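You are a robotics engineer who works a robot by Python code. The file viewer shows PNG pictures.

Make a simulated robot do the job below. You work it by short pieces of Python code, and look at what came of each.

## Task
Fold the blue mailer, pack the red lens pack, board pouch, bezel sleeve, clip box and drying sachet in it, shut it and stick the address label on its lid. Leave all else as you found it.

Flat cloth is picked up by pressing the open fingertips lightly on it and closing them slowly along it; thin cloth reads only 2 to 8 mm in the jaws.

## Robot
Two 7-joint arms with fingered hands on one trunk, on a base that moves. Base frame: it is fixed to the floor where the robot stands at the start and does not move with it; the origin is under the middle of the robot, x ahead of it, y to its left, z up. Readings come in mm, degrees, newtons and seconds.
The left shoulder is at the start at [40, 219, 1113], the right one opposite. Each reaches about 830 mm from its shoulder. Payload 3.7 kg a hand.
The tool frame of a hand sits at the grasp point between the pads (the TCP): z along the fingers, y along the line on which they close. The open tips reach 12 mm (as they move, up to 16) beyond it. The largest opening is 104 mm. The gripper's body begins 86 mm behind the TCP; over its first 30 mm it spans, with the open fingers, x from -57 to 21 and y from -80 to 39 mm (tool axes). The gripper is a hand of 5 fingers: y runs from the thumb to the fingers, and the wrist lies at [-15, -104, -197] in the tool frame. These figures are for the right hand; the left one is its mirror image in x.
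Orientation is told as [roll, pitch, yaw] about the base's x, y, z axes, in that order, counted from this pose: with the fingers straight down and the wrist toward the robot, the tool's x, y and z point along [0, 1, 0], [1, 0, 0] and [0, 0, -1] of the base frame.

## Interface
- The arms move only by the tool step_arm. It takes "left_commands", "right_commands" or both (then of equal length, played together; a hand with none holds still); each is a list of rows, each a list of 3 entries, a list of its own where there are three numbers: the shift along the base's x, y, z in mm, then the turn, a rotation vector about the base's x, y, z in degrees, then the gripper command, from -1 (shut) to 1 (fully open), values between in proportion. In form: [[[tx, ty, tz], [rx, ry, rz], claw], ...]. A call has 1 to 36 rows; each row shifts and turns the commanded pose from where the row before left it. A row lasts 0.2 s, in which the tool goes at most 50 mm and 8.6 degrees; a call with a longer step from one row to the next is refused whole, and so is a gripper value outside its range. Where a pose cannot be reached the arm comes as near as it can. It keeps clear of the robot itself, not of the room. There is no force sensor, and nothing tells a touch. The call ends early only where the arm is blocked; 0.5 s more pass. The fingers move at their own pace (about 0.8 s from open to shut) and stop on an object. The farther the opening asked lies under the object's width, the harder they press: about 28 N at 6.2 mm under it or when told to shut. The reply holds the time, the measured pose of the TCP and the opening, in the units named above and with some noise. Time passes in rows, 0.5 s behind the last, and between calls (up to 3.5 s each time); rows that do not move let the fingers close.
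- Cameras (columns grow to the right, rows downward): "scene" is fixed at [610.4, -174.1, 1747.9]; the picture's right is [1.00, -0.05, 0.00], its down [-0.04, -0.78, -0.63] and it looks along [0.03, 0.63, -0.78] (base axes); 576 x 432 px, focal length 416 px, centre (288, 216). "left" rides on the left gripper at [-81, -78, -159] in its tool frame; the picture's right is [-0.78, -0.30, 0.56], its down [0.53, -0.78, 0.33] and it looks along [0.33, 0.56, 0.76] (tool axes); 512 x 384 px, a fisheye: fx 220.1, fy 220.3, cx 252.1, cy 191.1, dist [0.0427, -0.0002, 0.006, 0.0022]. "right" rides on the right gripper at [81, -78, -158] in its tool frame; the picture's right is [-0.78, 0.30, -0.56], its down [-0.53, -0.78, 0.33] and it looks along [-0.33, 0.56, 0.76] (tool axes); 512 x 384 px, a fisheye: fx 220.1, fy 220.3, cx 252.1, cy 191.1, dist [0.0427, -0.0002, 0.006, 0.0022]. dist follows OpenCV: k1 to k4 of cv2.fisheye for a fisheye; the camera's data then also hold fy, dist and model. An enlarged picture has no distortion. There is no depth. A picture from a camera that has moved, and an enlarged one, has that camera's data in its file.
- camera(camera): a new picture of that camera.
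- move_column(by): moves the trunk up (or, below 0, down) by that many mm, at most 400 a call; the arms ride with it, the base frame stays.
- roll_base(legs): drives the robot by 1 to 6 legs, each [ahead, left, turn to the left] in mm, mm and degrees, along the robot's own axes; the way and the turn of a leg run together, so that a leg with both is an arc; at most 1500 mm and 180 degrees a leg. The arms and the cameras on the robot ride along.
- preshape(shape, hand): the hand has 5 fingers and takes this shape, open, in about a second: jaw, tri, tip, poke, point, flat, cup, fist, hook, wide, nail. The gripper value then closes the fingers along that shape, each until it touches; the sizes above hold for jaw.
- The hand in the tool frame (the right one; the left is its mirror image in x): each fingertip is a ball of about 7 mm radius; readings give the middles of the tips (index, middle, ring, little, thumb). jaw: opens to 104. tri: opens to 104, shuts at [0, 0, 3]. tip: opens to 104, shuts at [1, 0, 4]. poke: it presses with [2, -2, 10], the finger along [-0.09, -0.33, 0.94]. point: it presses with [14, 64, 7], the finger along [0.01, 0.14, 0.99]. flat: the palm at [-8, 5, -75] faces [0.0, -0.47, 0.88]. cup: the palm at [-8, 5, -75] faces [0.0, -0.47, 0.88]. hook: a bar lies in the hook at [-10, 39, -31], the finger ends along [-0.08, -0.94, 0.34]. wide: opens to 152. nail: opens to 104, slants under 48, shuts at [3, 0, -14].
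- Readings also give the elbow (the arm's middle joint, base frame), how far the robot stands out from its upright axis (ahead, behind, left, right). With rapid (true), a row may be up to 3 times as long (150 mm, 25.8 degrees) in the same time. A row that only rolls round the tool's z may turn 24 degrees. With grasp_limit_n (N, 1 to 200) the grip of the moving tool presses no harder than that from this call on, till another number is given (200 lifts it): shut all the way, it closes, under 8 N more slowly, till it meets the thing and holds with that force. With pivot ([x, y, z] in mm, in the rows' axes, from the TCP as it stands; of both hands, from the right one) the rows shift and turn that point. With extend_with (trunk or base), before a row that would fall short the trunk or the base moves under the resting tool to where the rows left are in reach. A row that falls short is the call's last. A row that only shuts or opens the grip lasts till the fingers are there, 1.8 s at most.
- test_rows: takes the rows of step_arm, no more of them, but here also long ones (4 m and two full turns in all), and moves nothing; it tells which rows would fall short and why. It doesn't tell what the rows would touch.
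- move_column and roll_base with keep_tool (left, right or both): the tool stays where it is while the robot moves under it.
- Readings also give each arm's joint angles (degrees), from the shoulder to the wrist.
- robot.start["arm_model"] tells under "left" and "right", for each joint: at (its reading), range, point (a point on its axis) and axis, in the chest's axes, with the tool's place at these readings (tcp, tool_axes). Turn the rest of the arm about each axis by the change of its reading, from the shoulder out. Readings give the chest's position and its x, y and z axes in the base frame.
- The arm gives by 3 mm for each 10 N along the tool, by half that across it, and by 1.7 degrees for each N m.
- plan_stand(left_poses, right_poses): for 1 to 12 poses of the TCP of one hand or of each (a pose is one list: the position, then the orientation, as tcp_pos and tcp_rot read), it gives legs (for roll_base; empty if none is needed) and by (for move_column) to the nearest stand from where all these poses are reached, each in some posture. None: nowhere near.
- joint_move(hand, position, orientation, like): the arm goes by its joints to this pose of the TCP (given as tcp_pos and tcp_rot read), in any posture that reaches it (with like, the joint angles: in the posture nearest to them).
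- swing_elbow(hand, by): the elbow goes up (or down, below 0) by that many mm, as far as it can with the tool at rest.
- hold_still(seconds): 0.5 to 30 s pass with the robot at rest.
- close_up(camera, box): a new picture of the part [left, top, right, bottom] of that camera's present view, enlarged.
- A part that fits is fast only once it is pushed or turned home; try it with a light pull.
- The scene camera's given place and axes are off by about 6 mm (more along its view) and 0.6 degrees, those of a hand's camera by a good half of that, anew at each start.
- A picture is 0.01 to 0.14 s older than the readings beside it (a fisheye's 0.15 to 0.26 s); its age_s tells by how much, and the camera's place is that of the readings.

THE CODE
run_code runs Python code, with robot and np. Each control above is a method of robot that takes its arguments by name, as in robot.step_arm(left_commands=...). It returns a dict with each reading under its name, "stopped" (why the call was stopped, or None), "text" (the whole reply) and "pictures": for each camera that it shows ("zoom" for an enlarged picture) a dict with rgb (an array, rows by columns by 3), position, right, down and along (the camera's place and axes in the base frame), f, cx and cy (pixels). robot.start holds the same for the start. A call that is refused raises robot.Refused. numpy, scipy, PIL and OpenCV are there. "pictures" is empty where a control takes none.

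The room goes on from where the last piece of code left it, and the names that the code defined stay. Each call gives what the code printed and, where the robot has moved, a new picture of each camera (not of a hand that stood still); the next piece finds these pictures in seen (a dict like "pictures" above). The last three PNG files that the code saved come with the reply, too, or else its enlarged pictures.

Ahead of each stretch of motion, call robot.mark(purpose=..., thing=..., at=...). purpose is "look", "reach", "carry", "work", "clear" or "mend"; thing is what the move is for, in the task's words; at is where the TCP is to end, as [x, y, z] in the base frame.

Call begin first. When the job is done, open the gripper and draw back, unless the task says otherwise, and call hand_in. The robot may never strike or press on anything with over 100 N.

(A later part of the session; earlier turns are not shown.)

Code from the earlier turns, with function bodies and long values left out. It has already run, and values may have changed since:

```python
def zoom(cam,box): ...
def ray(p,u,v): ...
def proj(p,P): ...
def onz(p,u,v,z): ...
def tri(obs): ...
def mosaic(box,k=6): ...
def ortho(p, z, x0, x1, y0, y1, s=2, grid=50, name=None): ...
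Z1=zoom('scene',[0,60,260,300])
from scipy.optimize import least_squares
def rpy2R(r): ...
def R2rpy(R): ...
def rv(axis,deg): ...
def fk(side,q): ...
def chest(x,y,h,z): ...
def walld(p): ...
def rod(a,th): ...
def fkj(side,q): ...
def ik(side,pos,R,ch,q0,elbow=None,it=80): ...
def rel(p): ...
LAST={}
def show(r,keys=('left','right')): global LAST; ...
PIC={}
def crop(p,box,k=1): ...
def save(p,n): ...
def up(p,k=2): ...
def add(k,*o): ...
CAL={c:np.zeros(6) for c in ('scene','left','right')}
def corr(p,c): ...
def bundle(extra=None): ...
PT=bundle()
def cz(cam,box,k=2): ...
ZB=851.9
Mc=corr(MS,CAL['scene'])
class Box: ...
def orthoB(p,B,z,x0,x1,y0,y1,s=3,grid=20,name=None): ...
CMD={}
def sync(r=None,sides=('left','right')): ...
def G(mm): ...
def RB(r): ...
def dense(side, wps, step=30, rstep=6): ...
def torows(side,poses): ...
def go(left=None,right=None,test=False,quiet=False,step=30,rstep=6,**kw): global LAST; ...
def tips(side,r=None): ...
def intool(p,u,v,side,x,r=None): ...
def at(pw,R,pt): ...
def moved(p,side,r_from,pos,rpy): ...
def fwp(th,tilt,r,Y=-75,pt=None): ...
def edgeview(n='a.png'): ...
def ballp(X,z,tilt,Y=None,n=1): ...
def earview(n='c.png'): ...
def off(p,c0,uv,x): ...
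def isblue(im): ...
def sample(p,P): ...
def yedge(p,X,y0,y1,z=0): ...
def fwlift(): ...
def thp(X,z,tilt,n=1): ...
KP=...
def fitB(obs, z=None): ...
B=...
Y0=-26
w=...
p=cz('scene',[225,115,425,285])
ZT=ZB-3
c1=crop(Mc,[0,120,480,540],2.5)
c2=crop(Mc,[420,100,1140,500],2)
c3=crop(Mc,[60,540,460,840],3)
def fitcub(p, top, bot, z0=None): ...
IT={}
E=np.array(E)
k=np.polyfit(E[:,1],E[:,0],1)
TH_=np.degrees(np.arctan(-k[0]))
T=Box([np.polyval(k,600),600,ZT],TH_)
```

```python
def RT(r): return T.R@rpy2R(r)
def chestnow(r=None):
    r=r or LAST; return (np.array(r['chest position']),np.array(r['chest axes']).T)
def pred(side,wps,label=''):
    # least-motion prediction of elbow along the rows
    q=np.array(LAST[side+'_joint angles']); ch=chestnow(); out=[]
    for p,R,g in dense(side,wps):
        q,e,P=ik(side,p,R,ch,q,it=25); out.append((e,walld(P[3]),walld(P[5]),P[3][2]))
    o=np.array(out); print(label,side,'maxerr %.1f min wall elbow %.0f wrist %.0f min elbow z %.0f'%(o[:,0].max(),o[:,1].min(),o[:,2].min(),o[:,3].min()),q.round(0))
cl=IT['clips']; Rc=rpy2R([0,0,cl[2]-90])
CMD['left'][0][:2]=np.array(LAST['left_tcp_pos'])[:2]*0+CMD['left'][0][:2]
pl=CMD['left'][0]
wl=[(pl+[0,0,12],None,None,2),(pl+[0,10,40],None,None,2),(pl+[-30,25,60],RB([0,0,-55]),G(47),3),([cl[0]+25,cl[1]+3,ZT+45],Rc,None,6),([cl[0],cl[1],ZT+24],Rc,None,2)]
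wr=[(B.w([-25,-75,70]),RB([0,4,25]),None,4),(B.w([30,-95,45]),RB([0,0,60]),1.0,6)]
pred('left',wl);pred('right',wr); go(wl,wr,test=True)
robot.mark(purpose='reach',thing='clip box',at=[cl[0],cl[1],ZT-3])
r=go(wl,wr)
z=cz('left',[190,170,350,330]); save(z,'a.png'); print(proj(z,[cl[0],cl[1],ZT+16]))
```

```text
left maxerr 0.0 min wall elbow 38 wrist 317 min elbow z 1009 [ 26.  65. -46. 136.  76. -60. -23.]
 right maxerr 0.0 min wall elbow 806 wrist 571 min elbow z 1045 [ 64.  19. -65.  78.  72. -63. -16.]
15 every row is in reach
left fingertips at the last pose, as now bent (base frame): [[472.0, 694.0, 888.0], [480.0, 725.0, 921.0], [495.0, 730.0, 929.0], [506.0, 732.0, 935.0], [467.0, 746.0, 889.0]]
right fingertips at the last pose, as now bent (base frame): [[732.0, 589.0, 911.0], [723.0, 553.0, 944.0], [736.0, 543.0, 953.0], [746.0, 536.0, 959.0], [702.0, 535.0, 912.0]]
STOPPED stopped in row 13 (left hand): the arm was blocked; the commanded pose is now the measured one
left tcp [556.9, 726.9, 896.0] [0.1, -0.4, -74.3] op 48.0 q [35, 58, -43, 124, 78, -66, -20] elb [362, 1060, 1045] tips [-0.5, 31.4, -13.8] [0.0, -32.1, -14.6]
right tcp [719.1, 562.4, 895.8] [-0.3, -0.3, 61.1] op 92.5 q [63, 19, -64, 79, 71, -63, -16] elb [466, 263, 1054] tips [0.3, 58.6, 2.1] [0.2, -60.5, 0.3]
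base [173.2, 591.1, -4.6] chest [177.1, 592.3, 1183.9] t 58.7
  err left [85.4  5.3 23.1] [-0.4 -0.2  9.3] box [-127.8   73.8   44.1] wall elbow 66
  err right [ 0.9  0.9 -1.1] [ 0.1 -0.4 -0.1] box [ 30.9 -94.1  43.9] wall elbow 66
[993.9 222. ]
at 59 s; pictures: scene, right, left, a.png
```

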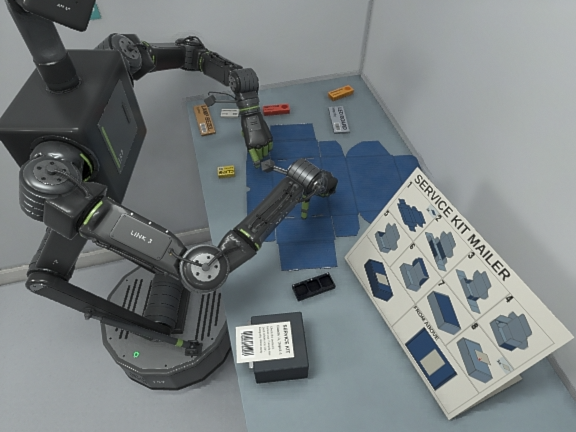

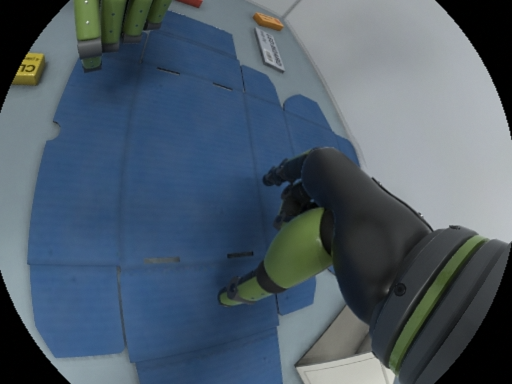

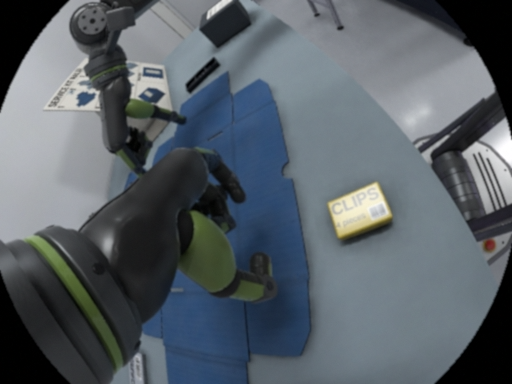

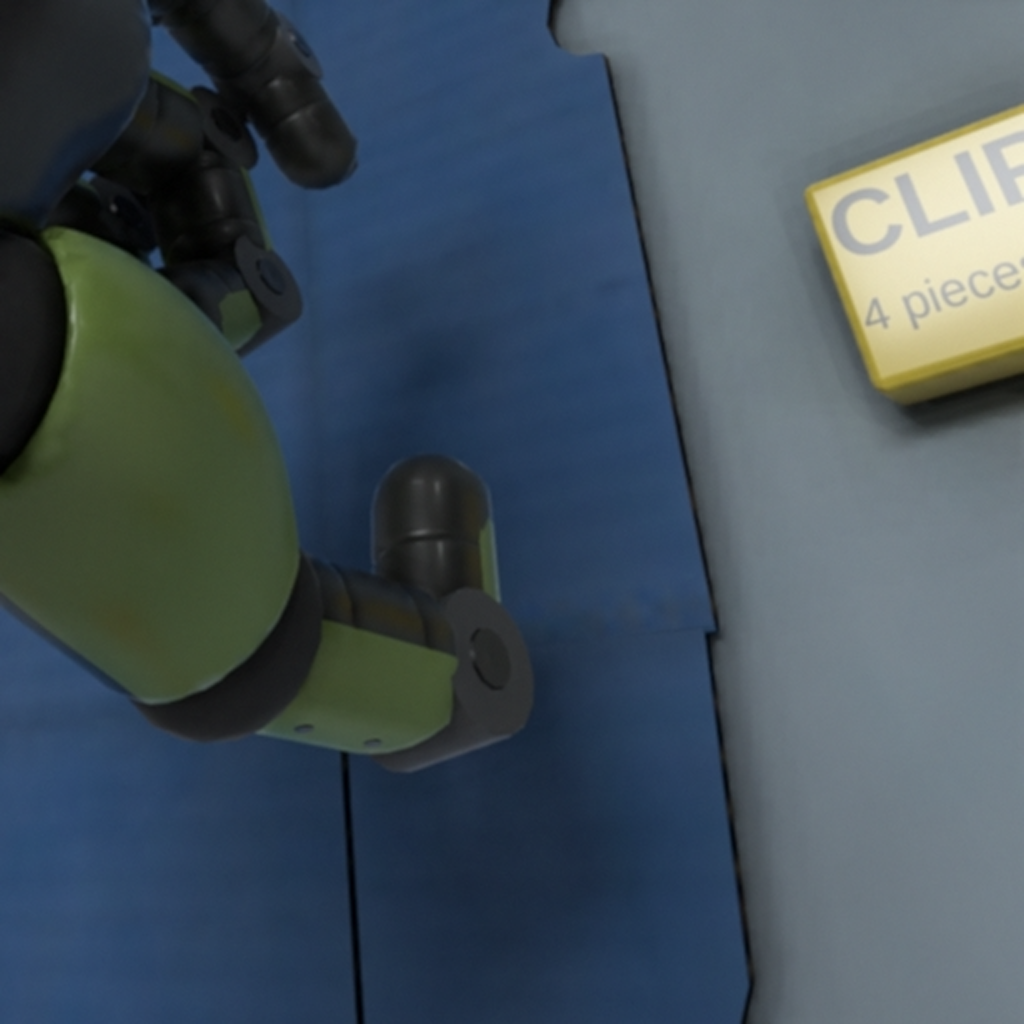

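```python
Z1c=corr(Z1,CAL['scene'])
print([T.l(onz(Z1c,*uv,z)) for uv,z in (((0,405),0),((381,325),0),((0,381),100),((376,301),100))])
def walld(p): return 512-T.l(p)[1]
sync()
ch=chestnow(); q0=np.array(LAST['left_joint angles'])
for n,p,R in (('now',CMD['left'][0],CMD['left'][1]),('clip',[cl[0],cl[1],ZT-3],Rc),('place',T.w([410,365,-3]),RT([0,0,-20])),('drag',B.w([35,85,9]),RB([0,0,-65]))):
    for ez in (-150,-200,-240,-280):
        q,e,P=ik('left',p,R,ch,q0,elbow=np.array([100,219+np.sqrt(max(300**2-ez**2-100**2,0)),ez]))
        print(n,ez,q.round(0),round(e,1),'elbow T',T.l(P[3]).round(0),'wall',round(walld(P[3])))
print(walld(LAST['left_elbow']))
```

```text
[array([-1046.2,   508.3,  -848.9]), array([ -32.7,  503.7, -848.9]), array([-995.7,  508.6, -748.9]), array([ -30.3,  513.8, -748.9])]
now -150 [ 28.  54. -34. 124.  76. -71. -22.] 0.0 elbow T [ 34. 450. 171.] wall 62
now -200 [ 20.  43. -20. 124.  71. -84. -26.] 0.0 elbow T [ 14. 416. 120.] wall 96
now -240 [ 16.  31. -10. 124.  65. -96. -31.] 0.0 elbow T [ -4. 369.  78.] wall 143
now -280 [  14.   13.    2.  124.   54. -113.  -41.] 0.9 elbow T [-25. 281.  41.] wall 231
clip -150 [ 14.  59. -37. 133.  72. -63. -28.] 0.0 elbow T [ -8. 480. 174.] wall 32
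clip -200 [  4.  48. -21. 133.  69. -76. -33.] 0.0 elbow T [-42. 454. 121.] wall 58
clip -240 [ -2.  35. -10. 133.  64. -90. -39.] 0.0 elbow T [-76. 407.  73.] wall 105
clip -280 [  -3.    9.    4.  133.   51. -113.  -54.] 0.3 elbow T [-120.  288.   22.] wall 224
place -150 [ 26.  55. -15.  75.  62. -59.  -9.] 0.0 elbow T [ 28. 461. 179.] wall 51
place -200 [ 24.  44.   2.  75.  50. -69. -17.] 0.0 elbow T [ 29. 422. 137.] wall 90
place -240 [ 26.  34.  15.  75.  40. -76. -25.] 0.0 elbow T [ 38. 380. 111.] wall 132
place -280 [ 32.  21.  32.  75.  23. -84. -38.] 0.0 elbow T [ 59. 313.  97.] wall 199
drag -150 [ 48.  42. -48.  86.  78. -65. -32.] 0.0 elbow T [102. 381. 182.] wall 131
drag -200 [ 40.  35. -32.  86.  69. -75. -35.] 0.0 elbow T [ 88. 356. 145.] wall 156
drag -240 [ 35.  27. -19.  86.  60. -84. -40.] 0.0 elbow T [ 75. 320. 114.] wall 192
drag -280 [ 33.  10.   2.  86.  41. -98. -51.] 0.0 elbow T [ 56. 239.  84.] wall 273
50.53309618153247
at 59 s; pictures: none, as the robot has not moved
```

```python
def walld(p): return 515-T.l(p)[1]
def sim(side,poses,q=None):
    q=np.array(LAST[side+'_joint angles']) if q is None else q; ch=chestnow(); out=[]
    for p,R,g in poses:
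        q,e,P=ik(side,p,R,ch,q,it=25); out.append((q,e,P,p,R))
    return out
def armcheck(side,out):
    wall=min(min(walld(o[2][3]),walld(o[2][5])) for o in out); tab=1e3; disp=1e3; card=1e3
    cb,ct=PT['cardBL'],PT['cardTL']; cw=np.array([0.375,-0.927,0]); cu=(ct-cb)/np.linalg.norm(ct-cb)
    for q,e,P,p,R in out:
        sx=1 if side=='right' else -1
        pts=[(P[3]+(P[5]-P[3])*t,55 if t in(0,1) else 45) for t in (0,.25,.5,.75,1)]+[(p+R@[81*sx,-78,-158],28)]
        for x,rad in pts:
            l=T.l(x); tab=min(tab,np.hypot(max(0,-l[0]),max(0,l[2],-l[2]-30))-rad)
            disp=min(disp,np.linalg.norm([max(0,5-l[0],l[0]-172),max(0,l[1]+360,-535-l[1]),max(0,l[2]-78)])-rad)
            d=x-cb; card=min(card,np.linalg.norm(d-cw*np.clip(d@cw,0,420)-cu*np.clip(d@cu,0,302))-rad)
    return dict(err=max(o[1] for o in out),wall=wall,table=tab,disp=disp,card=card,q=out[-1][0].round(0),elbowT=T.l(out[-1][2][3]).round(0))
_go=go
def go(left=None,right=None,test=False,force=False,**kw):
    ok=True
    for s,w in (('left',left),('right',right)):
        if w:
            c=armcheck(s,sim(s,dense(s,w,kw.get('step',30),kw.get('rstep',6))))
            bad=c['err']>4 or c['wall']<85 or c['table']<8 or c['disp']<12 or c['card']<15
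            if bad or test: print('check',s,{k:(round(float(v),1) if np.isscalar(v) else v.tolist()) for k,v in c.items()})
            ok&=not bad
    if test: return _go(left,right,test=True,**kw)
    if not ok and not force: raise RuntimeError('move not run: check failed')
    r=_go(left,right,**kw)
    if r.get('stopped'):
        sync(r,[s for s,w in (('left',left),('right',right)) if w and 'blocked' in r['stopped'] and s in r['stopped']])
        raise RuntimeError('stopped: '+r['stopped'])
    return r
robot.mark(purpose='reach',thing='clip box',at=[cl[0],cl[1],ZT-3])
r=robot.swing_elbow(hand='left',by=-115); show(r); sync(sides=('left',))
wl=[([cl[0]+20,cl[1]+2,ZT+38],Rc,None,3),([cl[0],cl[1],ZT+22],Rc,None,2)]
go(wl,test=True)
r=go(wl)
z=cz('left',[190,170,350,330]); save(z,'a.png'); print(proj(z,[cl[0],cl[1],ZT+16]))
```

```text
left tcp [557.1, 726.8, 896.2] [0.0, -0.5, -74.2] op 48.0 q [16, 32, -11, 124, 66, -95, -29] elb [339, 966, 929] tips [-0.5, 31.4, -13.8] [0.0, -32.1, -14.6]
right tcp [719.4, 561.0, 897.8] [-0.1, -0.3, 61.1] op 92.5 q [63, 20, -64, 79, 71, -63, -16] elb [468, 262, 1057] tips [0.3, 58.6, 2.1] [0.2, -60.5, 0.3]
base [173.2, 591.2, -4.6] chest [176.9, 592.7, 1184.4] t 60.4
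check left {'err': 0.0, 'wall': 107.9, 'table': 27.6, 'disp': 522.3, 'card': 476.2, 'q': [2.0, 36.0, -10.0, 135.0, 67.0, -92.0, -35.0], 'elbowT': [-61.0, 407.0, 78.0]}
5 every row is in reach
left fingertips at the last pose, as now bent (base frame): [[475.0, 691.0, 885.0], [481.0, 726.0, 918.0], [496.0, 731.0, 926.0], [507.0, 733.0, 932.0], [468.0, 753.0, 885.0]]
left tcp [471.7, 722.5, 872.4] [0.3, 0.1, -83.5] op 48.0 q [3, 36, -10, 136, 67, -93, -34] elb [273, 988, 926] tips [-0.5, 31.4, -13.8] [0.0, -32.1, -14.6]
base [173.2, 591.1, -4.6] chest [176.6, 593.4, 1183.3] t 62.1
  err left [0.2 0.9 1.5] [ 0.1 -0.3  0.1] box [-213.1   71.1   20.5] wall elbow 106
[417.7 347.4]
at 62 s; pictures: scene, left, a.png
```

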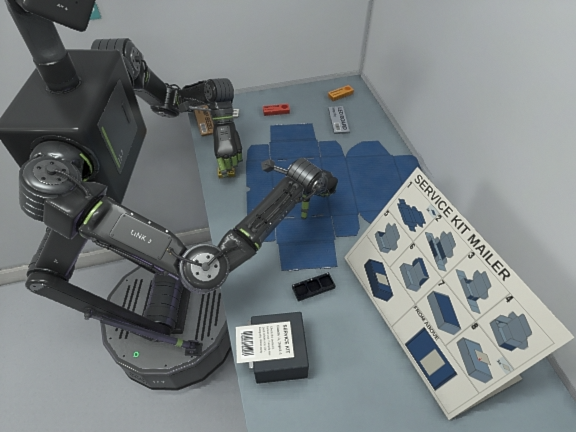

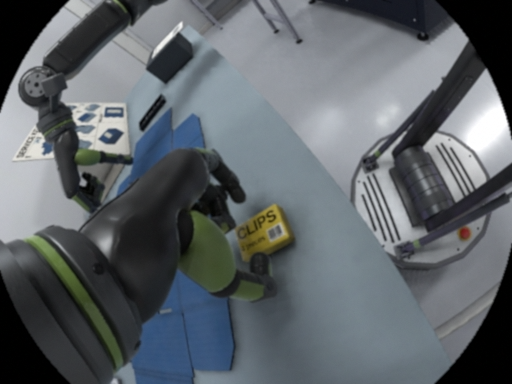

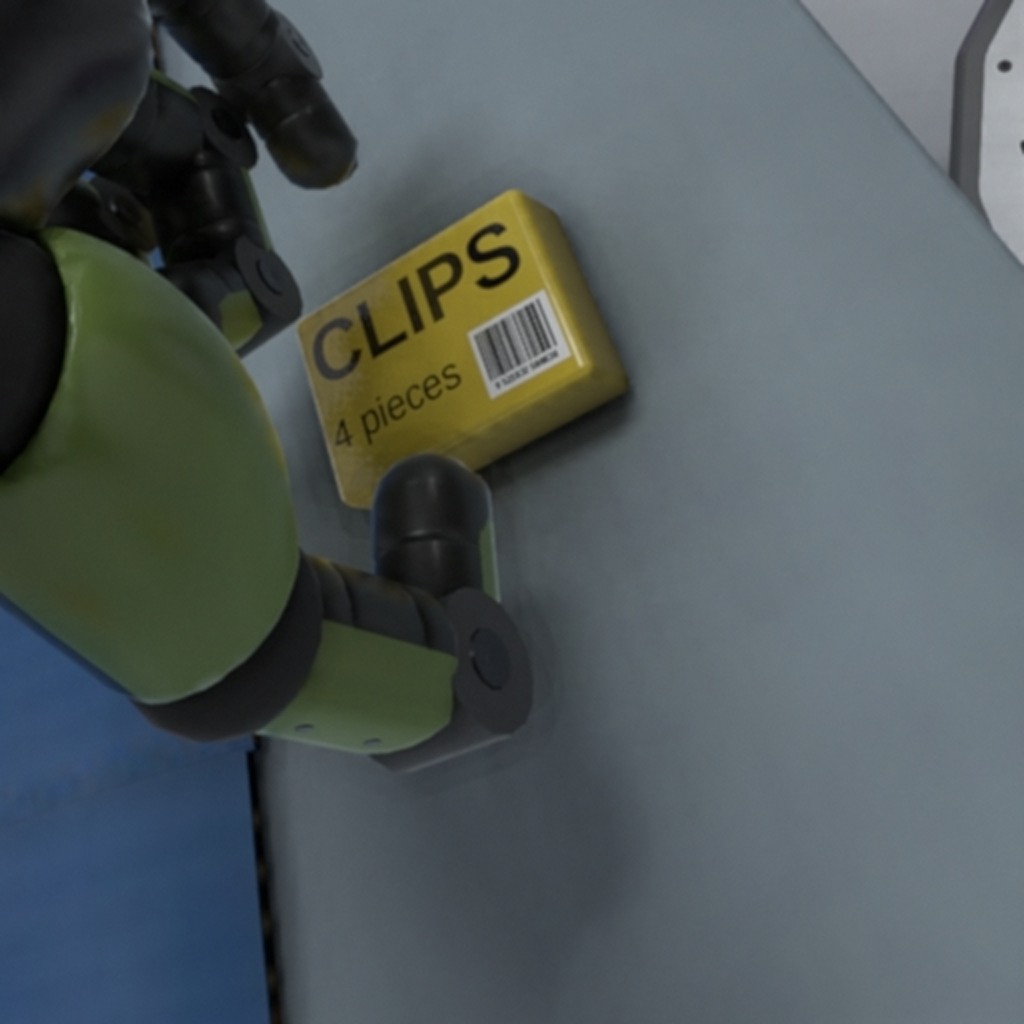

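```python
pg=np.array([cl[0]-1.5,cl[1]-0.5,ZT-4.5])
r=go([(pg+[0,0,8],None,None,1),(pg,None,None,2),(None,None,-1,1)],grasp_limit_n=6)
robot.mark(purpose='carry',thing='clip box',at=T.w([415,355,-3]).tolist())
wl=[(pg+[0,0,10],None,None,1),(pg+[10,5,45],None,None,2),(T.w([260,210,55]),RT([0,0,-55]),None,7),(T.w([405,345,40]),RT([0,0,-15]),None,7),(T.w([415,355,12]),None,None,2)]
go(wl,test=True)
r=go(wl[:2]); print(r['left_opening'])
```

```text
left tcp [471.3, 718.8, 845.0] [0.1, 0.1, -83.6] op 29.1 q [-1, 36, -12, 133, 64, -89, -38] elb [259, 988, 924] tips [-1.9, 21.1, -12.6] [-2.6, -23.8, -15.0]
base [173.2, 591.1, -4.6] chest [176.7, 593.2, 1183.4] t 66.7
  err left [ 1.3 -2.3  0.6] [ 0.1 -0.1 -0. ] box [-213.6   67.4   -6.9] wall elbow 103
check left {'err': 0.0, 'wall': 94.2, 'table': 37.7, 'disp': 528.4, 'card': 499.2, 'q': [26.0, 40.0, 6.0, 79.0, 41.0, -74.0, -11.0], 'elbowT': [37.0, 402.0, 125.0]}
19 every row is in reach
left fingertips at the last pose, as now bent (base frame): [[771.0, 1029.0, 875.0], [746.0, 1042.0, 916.0], [744.0, 1058.0, 924.0], [744.0, 1069.0, 929.0], [726.0, 1032.0, 877.0]]
left tcp [481.5, 724.9, 889.5] [0.1, 0.1, -83.6] op 28.9 q [6, 36, -10, 135, 70, -95, -32] elb [291, 986, 930] tips [-1.9, 21.1, -12.6] [-2.6, -23.8, -15.0]
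base [173.2, 591.1, -4.6] chest [179.2, 592.8, 1184.1] t 67.9
  err left [ 1.5 -1.2  0.1] [ 0.1 -0.1 -0. ] box [-203.2   73.3   37.6] wall elbow 111
28.9
at 68 s; pictures: scene, left
```

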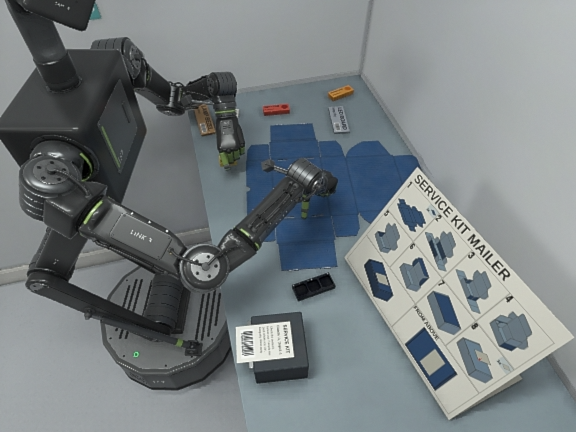

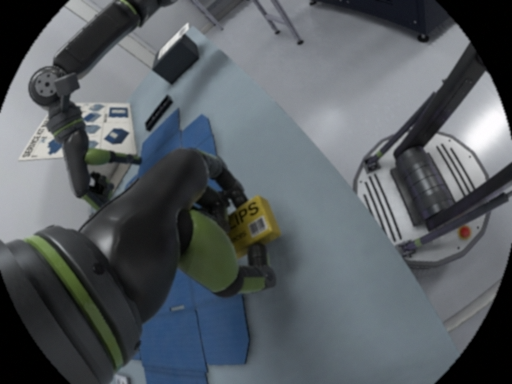

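```python
PC=T.w([421,362,-4.2])
robot.mark(purpose='carry',thing='clip box',at=PC.tolist())
wl=[(T.w([260,200,55]),RT([0,0,-55]),None,6),(T.w([410,350,42]),RT([0,0,-12]),None,6),(PC+[0,0,12],None,None,2),(PC,None,None,2),(None,None,G(47),1)]
r=go(wl)
robot.mark(purpose='clear',thing='clip box',at=B.w([35,85,30]).tolist())
wl=[(PC+[0,0,15],None,None,1),(PC+[0,-8,45],None,None,2),(T.w([350,190,62]),RB([0,0,-35]),1.0,5),(B.w([35,85,25]),RB([0,0,-65]),None,5)]
wr=[(None,None,None,8),(B.w([25,-90,25]),RB([0,0,60]),1.0,5)]
r=go(wl,wr,grasp_limit_n=200)
```

```text
left tcp [755.1, 1040.1, 843.3] [0.3, -0.1, 0.0] op 48.2 q [26, 39, 5, 77, 39, -71, -9] elb [369, 996, 970] tips [-1.3, 31.1, -14.1] [-0.9, -31.3, -13.9]
base [173.2, 591.1, -4.6] chest [178.7, 595.4, 1182.8] t 72.8
  err left [ 1.9 -1.  -1.4] [ 0.3 -0.1  0.1] box [ 76.9 382.7  -8.6] wall elbow 117
left tcp [718.6, 742.2, 875.4] [-0.1, 0.3, -63.7] op 98.3 q [36, 25, -17, 87, 58, -88, -39] elb [430, 922, 962] tips [-0.5, 58.6, 1.9] [-0.3, -59.4, 2.1]
right tcp [714.0, 566.0, 876.5] [0.2, 0.0, 61.3] op 92.5 q [62, 19, -65, 79, 70, -62, -16] elb [467, 261, 1048] tips [0.3, 58.6, 2.1] [0.2, -60.5, 0.3]
base [173.2, 591.1, -4.6] chest [177.7, 592.7, 1183.3] t 76.6
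  err left [-0.8  0.7 -1.5] [0.2 0.2 0.1] box [34.2 85.7 23.5] wall elbow 203
  err right [ 0.9 -0.4 -0.4] [0.1 0.2 0.1] box [ 25.9 -90.4  24.6] wall elbow 203
at 77 s; pictures: scene, right, left
```

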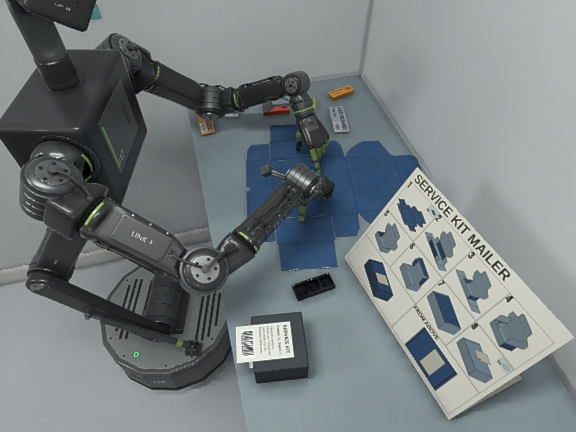

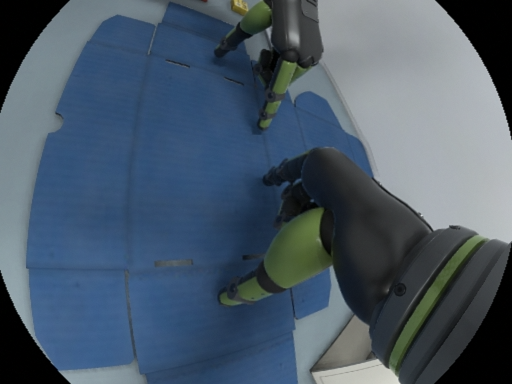

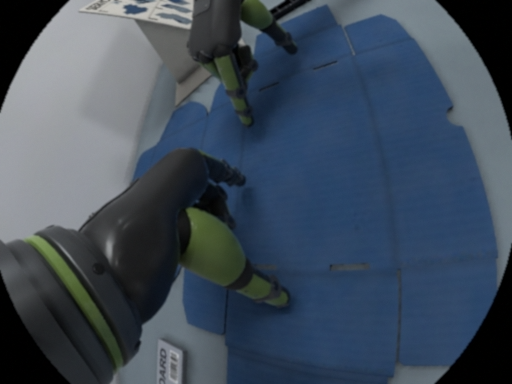

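```python
robot.mark(purpose='work',thing='blue mailer',at=T.w([80,75,10]).tolist())
r=go([(B.w([35,85,12]),None,None,1),(B.w([35,85,7.0]),None,None,2)],[(B.w([25,-90,12]),None,None,1),(B.w([25,-90,6.0]),None,None,2)])
print(B.l(tips('left')[[0,4]]),B.l(tips('right')[[0,4]]))
def basepose(): x,y,h=LAST['robot x, y, heading']; return np.array([x,y,0.]),h
def leg(p0,h0,p1,h1):
    d=rv([0,0,1],-(h0+h1)/2)@(np.array(p1)-p0); a=np.radians(h1-h0)
    k=1 if abs(a)<1e-6 else (a/2)/np.sin(a/2)
    return [float(d[0]*k),float(d[1]*k),float(h1-h0)]
def drive(legs,**kw):
    p0,h0=basepose(); r=robot.roll_base(legs=legs,**kw); show(r); p1,h1=basepose(); D=rv([0,0,1],h1-h0)
    for s in CMD:
        if kw.get('keep_tool') in (s,'both'): continue
        CMD[s][0]=D@(CMD[s][0]-p0)+p1; CMD[s][1]=D@CMD[s][1]
    for s in CMD: print('  err',s,np.array(r[s+'_tcp_pos'])-CMD[s][0])
    return r,D,p0,p1
p0,h0=basepose(); relp=B.R.T@(p0-[B.c[0],B.c[1],0]); relh=h0-B.h
def standfor(u,v,a):
    c=T.w([u,v,0]); h=T.h+a; return np.array([c[0],c[1],0])+rv([0,0,1],h)@relp, h+relh
s1=standfor(190,8,-10.7); s2=standfor(54,-8,0)
legs=[leg(p0,h0,*s1),leg(*s1,*s2)]; print(legs)
r,D,pa,pb=drive(legs)
B=Box(D@(B.c-pa)+pb,B.h+basepose()[1]-h0); print(T.l(B.c),B.h-T.h)
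```

```text
left tcp [721.0, 740.6, 860.0] [0.0, 0.1, -63.7] op 97.4 q [35, 24, -17, 86, 57, -86, -40] elb [424, 920, 954] tips [-0.5, 58.6, 1.9] [-0.2, -59.9, 0.6]
right tcp [711.7, 567.2, 860.1] [0.1, -0.1, 61.3] op 92.5 q [60, 19, -65, 78, 69, -60, -17] elb [458, 268, 1037] tips [0.2, 58.9, 1.9] [0.2, -60.5, 0.3]
base [173.2, 591.1, -4.6] chest [177.9, 592.4, 1183.4] t 78.0
  err left [ 1.6 -0.9  1.1] [0.1 0.  0.1] box [36.5 84.   8.1] wall elbow 204
  err right [-1.4  0.8  2.2] [0.1 0.  0.1] box [ 23.6 -89.1   8.2] wall elbow 204
[[ 60.9  30.8   6.1]
 [ 10.9 138.2   7.6]] [[  52.8  -38.     6.4]
 [  -6.7 -141.5    7.8]]
[[-85.02674647125055, -15.731740574693214, 0.006201730074002043], [-110.79772736076788, -136.58219144419346, 10.7]]
left tcp [491.2, 692.1, 862.5] [0.0, -0.7, -52.9] op 90.5 q [35, 24, -17, 86, 58, -86, -41] elb [161, 811, 958] tips [-1.9, 51.9, 4.3] [-0.2, -59.9, 0.6]
right tcp [514.2, 519.9, 860.8] [0.0, 0.0, 72.4] op 87.6 q [60, 19, -65, 77, 70, -60, -17] elb [324, 181, 1038] tips [0.3, 60.8, 1.2] [1.6, -57.9, 1.5]
base [-17.6, 441.8, 6.5] chest [-16.9, 445.2, 1184.3] t 80.8
  err left [ 1.7 -2.5  3.6]
  err right [-2.8 -1.6  2.9]
[57.  -7.8  3. ] 0.3937982699259983
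at 81 s; pictures: scene, right, left
```

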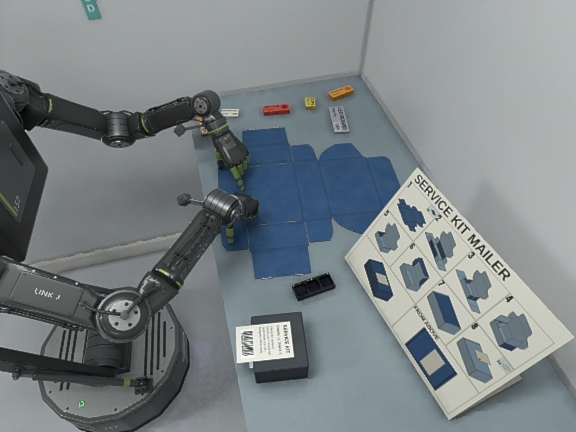

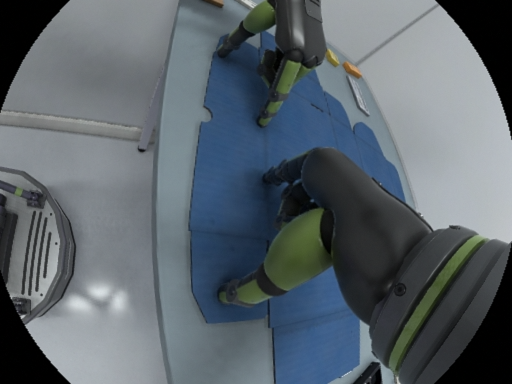

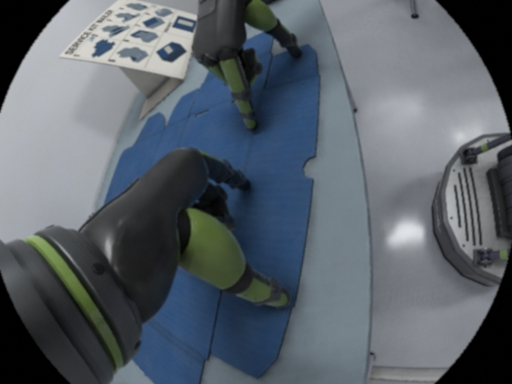

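```python
p=cz('scene',[195,105,435,285]); save(p,'a.png')
```

```text
at 83 s; pictures: a.png
```

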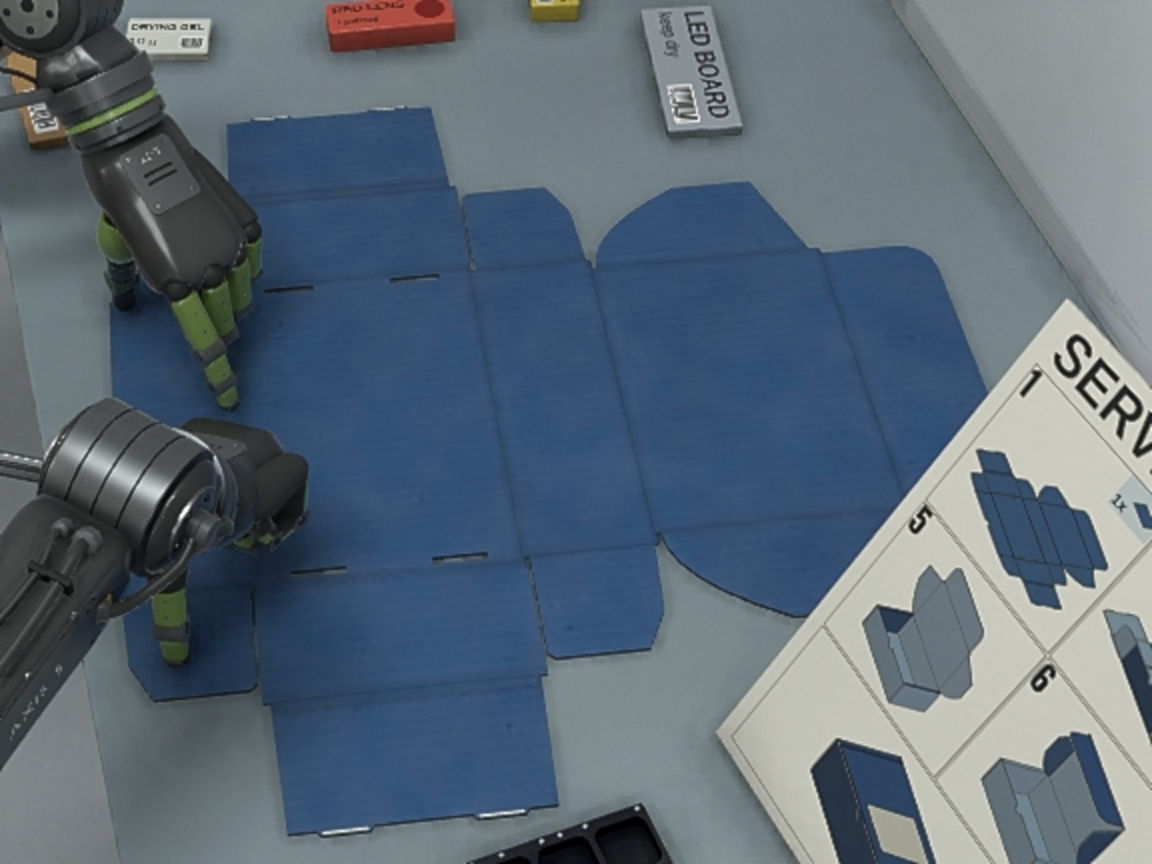

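```python
B=fitB([(p,288,834,'innerR_front'),(p,557,804,'innerR_back'),(p,651,649,'earBR'),(p,750,182,'lidflapL'),(p,545,187,'earBL'),(p,227,124,'innerL_front'),(p,430,107,'innerL_back')])
print(T.l(B.c),B.h-T.h, 'robot T',T.l(basepose()[0]),basepose()[1]-T.h)
IX=np.array([0,30.5,-14.0])
for s,Y in (('left',235),('right',-235)):
    for yaw in (0,):
        R=RB([0,6,yaw]); w=[(at(B.w([84,Y,40]),R,IX),R,G(46)),(at(B.w([84,Y,5]),R,IX),R,G(46))]
        print(s,armcheck(s,sim(s,dense(s,w))))
```

```text
fit [606.27, 637.67, 4.01] [-1.1 -0.1  1.   0.3 -0.2 -0.5 -0.4 -1.  -0.   0.4  0.3  0.5  0.5  0.6]
[194.   -2.4   3. ] -7.891483681058764 robot T [-456.9  -65.4 -848.9] -5.4032783290594235
left {'err': np.float64(5.825062125146247), 'wall': np.float64(254.53005022950578), 'table': np.float64(129.38624663884087), 'disp': np.float64(457.1276541048737), 'card': np.float64(422.9507668276042), 'q': array([ 74.,  15., -19.,   7.,  33., -51., -20.]), 'elbowT': array([-90., 200., 270.])}
right {'err': np.float64(0.01132545469028685), 'wall': np.float64(717.8413142412364), 'table': np.float64(134.55249119757173), 'disp': np.float64(105.47737367028245), 'card': np.float64(208.97609573205932), 'q': array([ 68.,  10., -64.,  43.,  41., -62.,  36.]), 'elbowT': array([-145., -348.,  224.])}
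at 83 s; pictures: none, as the robot has not moved
```

```python
RL=RB([0,6,0]); YL,YR=217,-220
wl=[(CMD['left'][0]+[0,0,22],None,None,2),(at(B.w([50,YL,40]),RL,IX),RL,G(46),8),(at(B.w([86,YL,22]),RL,IX),RL,None,2),(at(B.w([86,YL,5.2]),RL,IX),RL,None,2)]
wr=[(CMD['right'][0]+[0,0,22],None,None,2),(at(B.w([50,YR,40]),RL,IX),RL,G(46),8),(at(B.w([86,YR,22]),RL,IX),RL,None,2),(at(B.w([86,YR,5.2]),RL,IX),RL,None,2)]
go(wl,wr,test=True,rstep=8.3)
robot.mark(purpose='mend',thing='blue mailer',at=wl[-1][0].tolist())
r=go(wl,wr,rstep=8.3); print(B.l(tips('left')[[0,4]]),B.l(tips('right')[[0,4]]))
```

```text
check left {'err': 2.8, 'wall': 252.2, 'table': 134.5, 'disp': 456.2, 'card': 406.6, 'q': [71.0, 15.0, -17.0, 13.0, 29.0, -54.0, -16.0], 'elbowT': [-93.0, 197.0, 254.0]}
check right {'err': 0.0, 'wall': 710.8, 'table': 134.8, 'disp': 113.4, 'card': 207.1, 'q': [68.0, 7.0, -64.0, 40.0, 41.0, -62.0, 36.0], 'elbowT': [-141.0, -333.0, 227.0]}
15 every row is in reach
left fingertips at the last pose, as now bent (base frame): [[697.0, 859.0, 841.0], [647.0, 865.0, 896.0], [644.0, 881.0, 905.0], [642.0, 892.0, 912.0], [589.0, 852.0, 854.0]]
right fingertips at the last pose, as now bent (base frame): [[731.0, 426.0, 841.0], [676.0, 413.0, 896.0], [675.0, 396.0, 905.0], [675.0, 384.0, 912.0], [619.0, 418.0, 854.0]]
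left tcp [650.3, 856.6, 849.1] [-0.3, 5.4, 3.8] op 44.7 q [74, 14, -16, 9, 29, -52, -18] elb [290, 776, 1116] tips [-1.5, 29.8, -14.0] [-1.1, -30.6, -13.8]
right tcp [675.0, 421.8, 847.6] [-0.1, 6.3, 4.2] op 46.2 q [68, 8, -62, 43, 40, -64, 36] elb [344, 240, 1071] tips [1.2, 29.7, -14.3] [1.3, -31.8, -14.0]
base [-17.6, 441.7, 6.5] chest [-13.4, 446.1, 1183.5] t 89.1
  err left [ 5.1 -1.3  2.7] [-0.3 -0.6 -0.2] box [ 59.2 215.3  -2.8] wall elbow 317
  err right [-0.7 -0.2  1.2] [-0.1  0.3  0.2] box [  53.5 -220.2   -4.3] wall elbow 317
[[ 90.2 213.8   8.3]
 [ 30.1 214.4  13.8]] [[  84.5 -218.8    6.7]
 [  23.4 -218.9   13.1]]
at 89 s; pictures: scene, right, left
```

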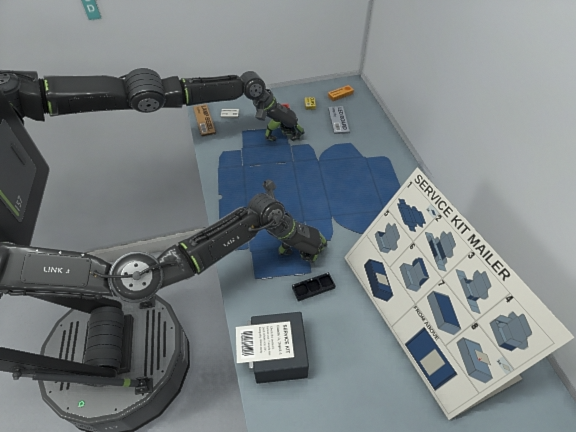

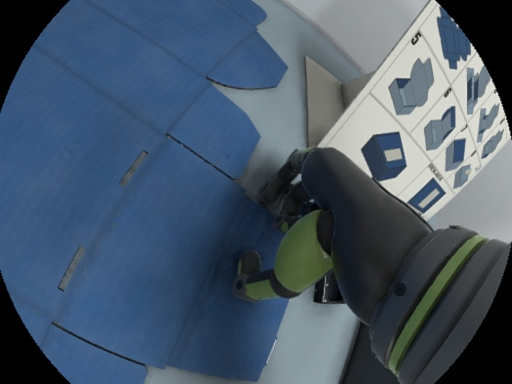

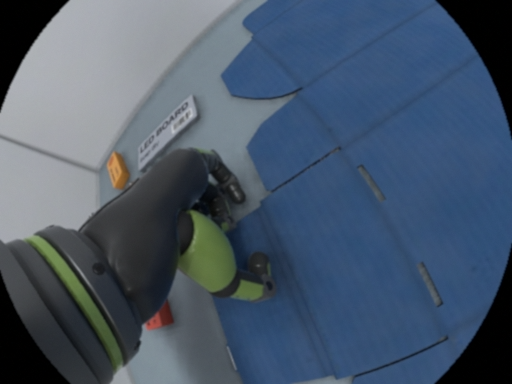

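```python
def TB(u,v,a): c=T.w([u,v,3]); return Box(c,T.h+a)
def hook(b,Y,X,z): R=b.R@rpy2R([0,6,0]); return (at(b.w([X,Y,z]),R,IX),R,None)
path=[(B,82,1),(TB(185,-1.5,-7.6),78.5,1),(TB(160,-1,-6.5),78.5,2),(TB(110,-3,-3.5),78.5,3),(TB(65,-7,-0.6),78.5,3),(TB(53,-8,0),78.5,2)]
wl=[hook(b,YL,X-3.5,2.6)+(n,) for b,X,n in path]; wr=[hook(b,YR,X,3.9)+(n,) for b,X,n in path]
robot.mark(purpose='work',thing='blue mailer',at=wl[-1][0].tolist())
r=go(wl,wr); B=path[-1][0]; print(B.l(tips('left')[[0,4]]),B.l(tips('right')[[0,4]]))
p=cz('scene',[150,105,390,285]); save(p,'a.png')
```

```text
left tcp [469.5, 822.4, 845.5] [0.2, 5.3, 11.8] op 44.5 q [25, 31, -10, 97, 26, -85, 17] elb [107, 838, 942] tips [-1.5, 29.8, -14.0] [-1.1, -30.6, -13.8]
right tcp [560.0, 397.0, 848.0] [-0.2, 6.2, 11.7] op 45.6 q [57, 28, -64, 87, 38, -75, 47] elb [308, 130, 1030] tips [1.2, 29.7, -14.3] [1.3, -31.8, -14.0]
base [-17.6, 441.7, 6.5] chest [-15.2, 445.7, 1183.7] t 92.7
  err left [ 2.5 -1.9  1.7] [ 0.3 -0.6 -0.1] box [-123.5  193.8   -6.4] wall elbow 218
  err right [-0.5 -0.5  2.9] [-0.2  0.2 -0.2] box [ -63.  -236.8   -3.9] wall elbow 218
[[ 76.2 213.    4.8]
 [ 16.1 213.5  10.2]] [[  77.2 -219.2    7.1]
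 [  16.  -218.9   13.4]]
at 93 s; pictures: scene, right, left, a.png
```

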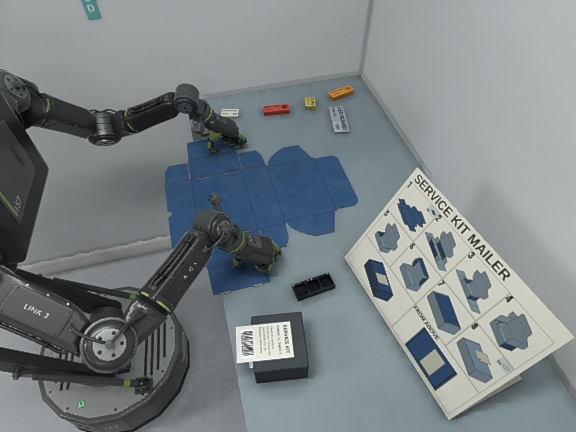

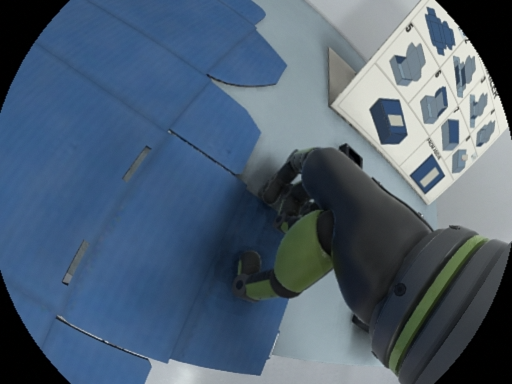

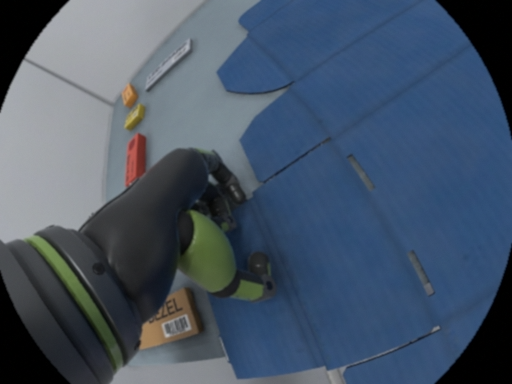

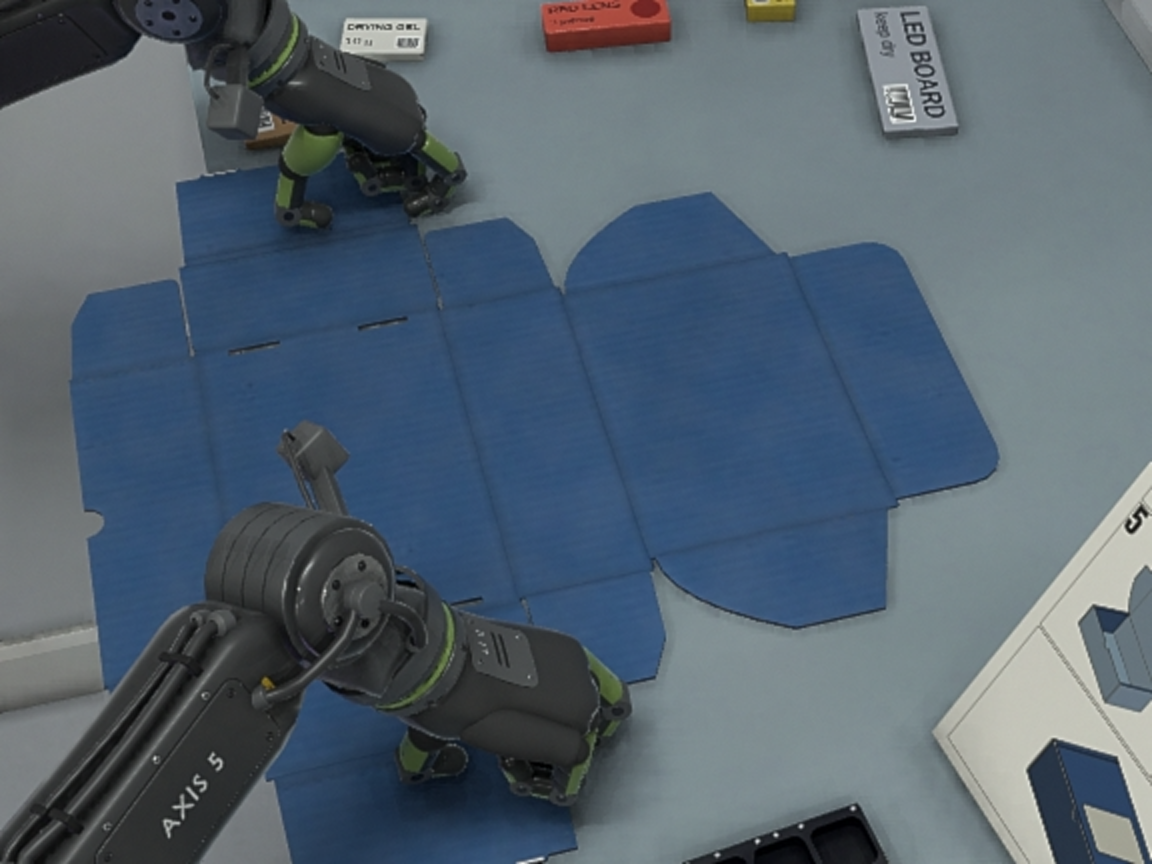

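```python
KP['lidflapR']=(273.6,-179); KP['lidflapR2']=(220.7,-179)
B=fitB([(p,176,183,'innerL_front'),(p,179,269,'outerL_front'),(p,711,192,'lidflapL'),(p,506,218,'earBL'),(p,886,607,'lidflapR'),(p,796,627,'lidflapR2'),(p,655,677,'earBR'),(p,577,849,'innerR_back'),(p,266,778,'outerR_front')])
print(T.l(B.c),B.h-T.h)
for uv,loc in (((69,382),'fwL 117.8'),((88,294),'earFL 190'),((82,512),'notchL 11.4')):
    for z in (0,-4): print(loc,z,B.l(onz(p,*uv,ZB+z)))
```

```text
fit [465.55, 602.67, 12.06] [-0.6  0.4 -0.9 -1.1 -0.  -0.7  0.7 -0.6  1.1  0.8  0.7  1.   0.5 -0.3 -0.3 -1.9 -1.3  1.6]
[49.1 -7.6  3. ] 0.15518877631033234
fwL 117.8 0 [-154.1  116.1    0. ]
fwL 117.8 -4 [-154.7  120.1   -4. ]
earFL 190 0 [-136.2  190.5    0. ]
earFL 190 -4 [-136.8  194.8   -4. ]
notchL 11.4 0 [-155.2    9.6    0. ]
notchL 11.4 -4 [-155.8   13.1   -4. ]
at 93 s; pictures: none, as the robot has not moved
```

```python
sync()
TH=np.array([1.2,-31.3,-14.3]); YW=25; Y0=-85
def Rfw(tilt,yaw=YW): return RB([0,-tilt,yaw])
RH=RB([0,0,-50])
wl=[(CMD['left'][0]+B.R@[3,0,14],None,None,1),(B.w([45,150,35]),RB([0,3,-20]),None,3),(B.w([38,62,12]),RH,None,4),(B.w([38,62,-3]),RH,None,2),(B.w([38,62,-8.8]),RH,None,2)]
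wr=[(CMD['right'][0]+B.R@[3,0,14],None,None,1),(B.w([-30,-170,45]),Rfw(5,10),None,3),(at(B.w([-165,Y0-5,22]),Rfw(24),TH),Rfw(24),None,4),(at(B.w([-169,Y0,-16]),Rfw(28),TH),Rfw(28),None,3),(at(B.w([-146,Y0,-16]),Rfw(28),TH),Rfw(28),None,2)]
go(wl,wr,test=True)
robot.mark(purpose='reach',thing='blue mailer front wall',at=wr[-1][0].tolist())
r=go(wl,wr); print(B.l(tips('left')[[0,4]]),B.l(tips('right')[[0,4]]))
```

```text
check left {'err': 0.0, 'wall': 217.7, 'table': 125.6, 'disp': 401.4, 'card': 473.6, 'q': [31.0, 25.0, -22.0, 93.0, 48.0, -78.0, -21.0], 'elbowT': [-219.0, 264.0, 96.0]}
check right {'err': 0.0, 'wall': 686.5, 'table': 150.3, 'disp': 111.3, 'card': 312.4, 'q': [33.0, 33.0, -80.0, 124.0, -19.0, -60.0, 67.0], 'elbowT': [-297.0, -456.0, 104.0]}
13 every row is in reach
left fingertips at the last pose, as now bent (base frame): [[513.0, 652.0, 858.0], [492.0, 681.0, 891.0], [500.0, 696.0, 899.0], [505.0, 706.0, 906.0], [465.0, 690.0, 858.0]]
right fingertips at the last pose, as now bent (base frame): [[382.0, 521.0, 864.0], [352.0, 486.0, 877.0], [357.0, 469.0, 884.0], [361.0, 457.0, 888.0], [339.0, 489.0, 836.0]]
left tcp [490.5, 671.0, 846.0] [-0.1, 0.1, -37.8] op 44.6 q [31, 24, -21, 93, 48, -79, -21] elb [149, 810, 948] tips [-1.5, 29.8, -14.0] [-1.1, -30.6, -13.8]
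right tcp [367.0, 508.2, 838.3] [0.3, -27.8, 37.1] op 45.6 q [33, 34, -80, 124, -19, -59, 67] elb [214, 92, 956] tips [1.2, 29.7, -14.3] [1.3, -31.8, -14.0]
base [-17.7, 441.7, 6.5] chest [-17.0, 445.2, 1183.7] t 95.7
  err left [ 0.7 -0.2  2.9] [-0.   0.1  0.1] box [38.7 61.6 -5.9] wall elbow 255
  err right [-1.7 -0.6  0.3] [0.1 0.3 0.2] box [-116.1  -71.8  -13.6] wall elbow 255
[[56.8 37.9  8.1]
 [18.1 84.3  8. ]] [[ -98.8  -62.5   12.9]
 [-148.   -85.4  -16. ]]
at 96 s; pictures: scene, right, left
```

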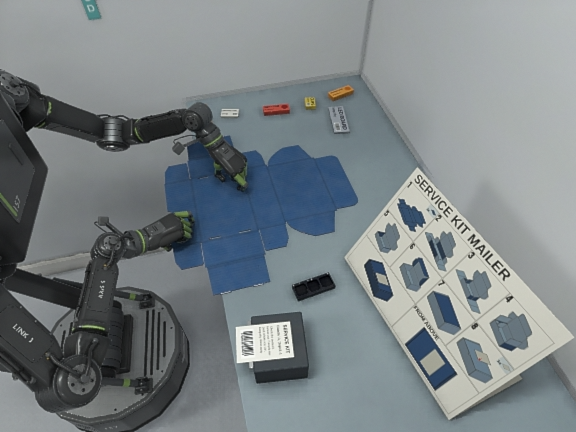

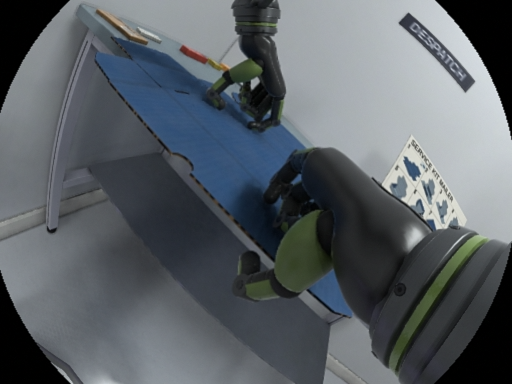

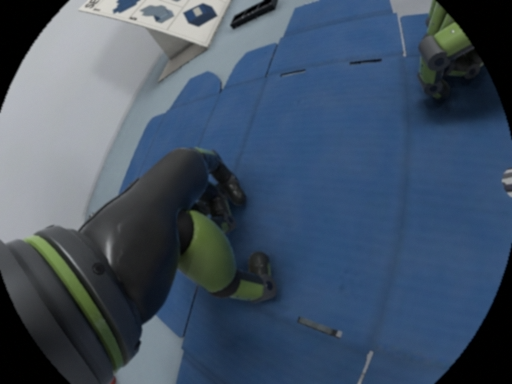

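```python
def fw(th,tilt,r=67,off=9.3,n=1):
    t=np.radians(th); R=Rfw(tilt)
    return (at(B.w([-76.5-r*np.cos(t)-off*np.sin(t),Y0,-1.5+r*np.sin(t)-off*np.cos(t)]),R,TH),R,None,n)
w=[fw(t,np.interp(t,[0,60,112],[28,16,6])) for t in (-2,6,16,28,40,52,64,76,88,100,108,112)]+[fw(112,6)]
robot.mark(purpose='work',thing='blue mailer front wall',at=w[-1][0].tolist())
r=go(right=w); print(B.l(tips('right')[[0,4]]))
p1=cz('scene',[150,125,330,300]); save(p1,'a.png')
r=go(right=[fw(100,8),fw(85,10),fw(72,12)])
p2=cz('scene',[150,125,330,300]); save(p2,'b.png')
```

```text
right tcp [449.7, 524.4, 904.1] [0.2, -6.0, 37.2] op 45.1 q [57, 24, -70, 110, 32, -74, 48] elb [311, 152, 1030] tips [1.2, 29.7, -14.3] [0.5, -30.1, -15.5]
base [-17.6, 441.8, 6.5] chest [-16.4, 445.4, 1183.6] t 98.8
  err right [-1.7 -1.3 -1. ] [0.2 0.1 0.2] box [-31.9 -73.2  52.2] wall elbow 253
[[ -7.  -60.3  69.5]
 [-60.6 -86.2  64.5]]
right tcp [406.4, 516.3, 904.6] [0.0, -12.1, 37.2] op 45.4 q [52, 27, -73, 122, 20, -76, 55] elb [295, 133, 1013] tips [1.2, 29.7, -14.3] [2.0, -31.1, -15.0]
base [-17.6, 441.8, 6.5] chest [-16.8, 445.5, 1182.6] t 99.9
  err right [-0.7 -0.4  0.8] [ 0.1 -0.1  0.1] box [-75.9 -72.1  52.7] wall elbow 253
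at 100 s; pictures: scene, right, a.png, b.png
```

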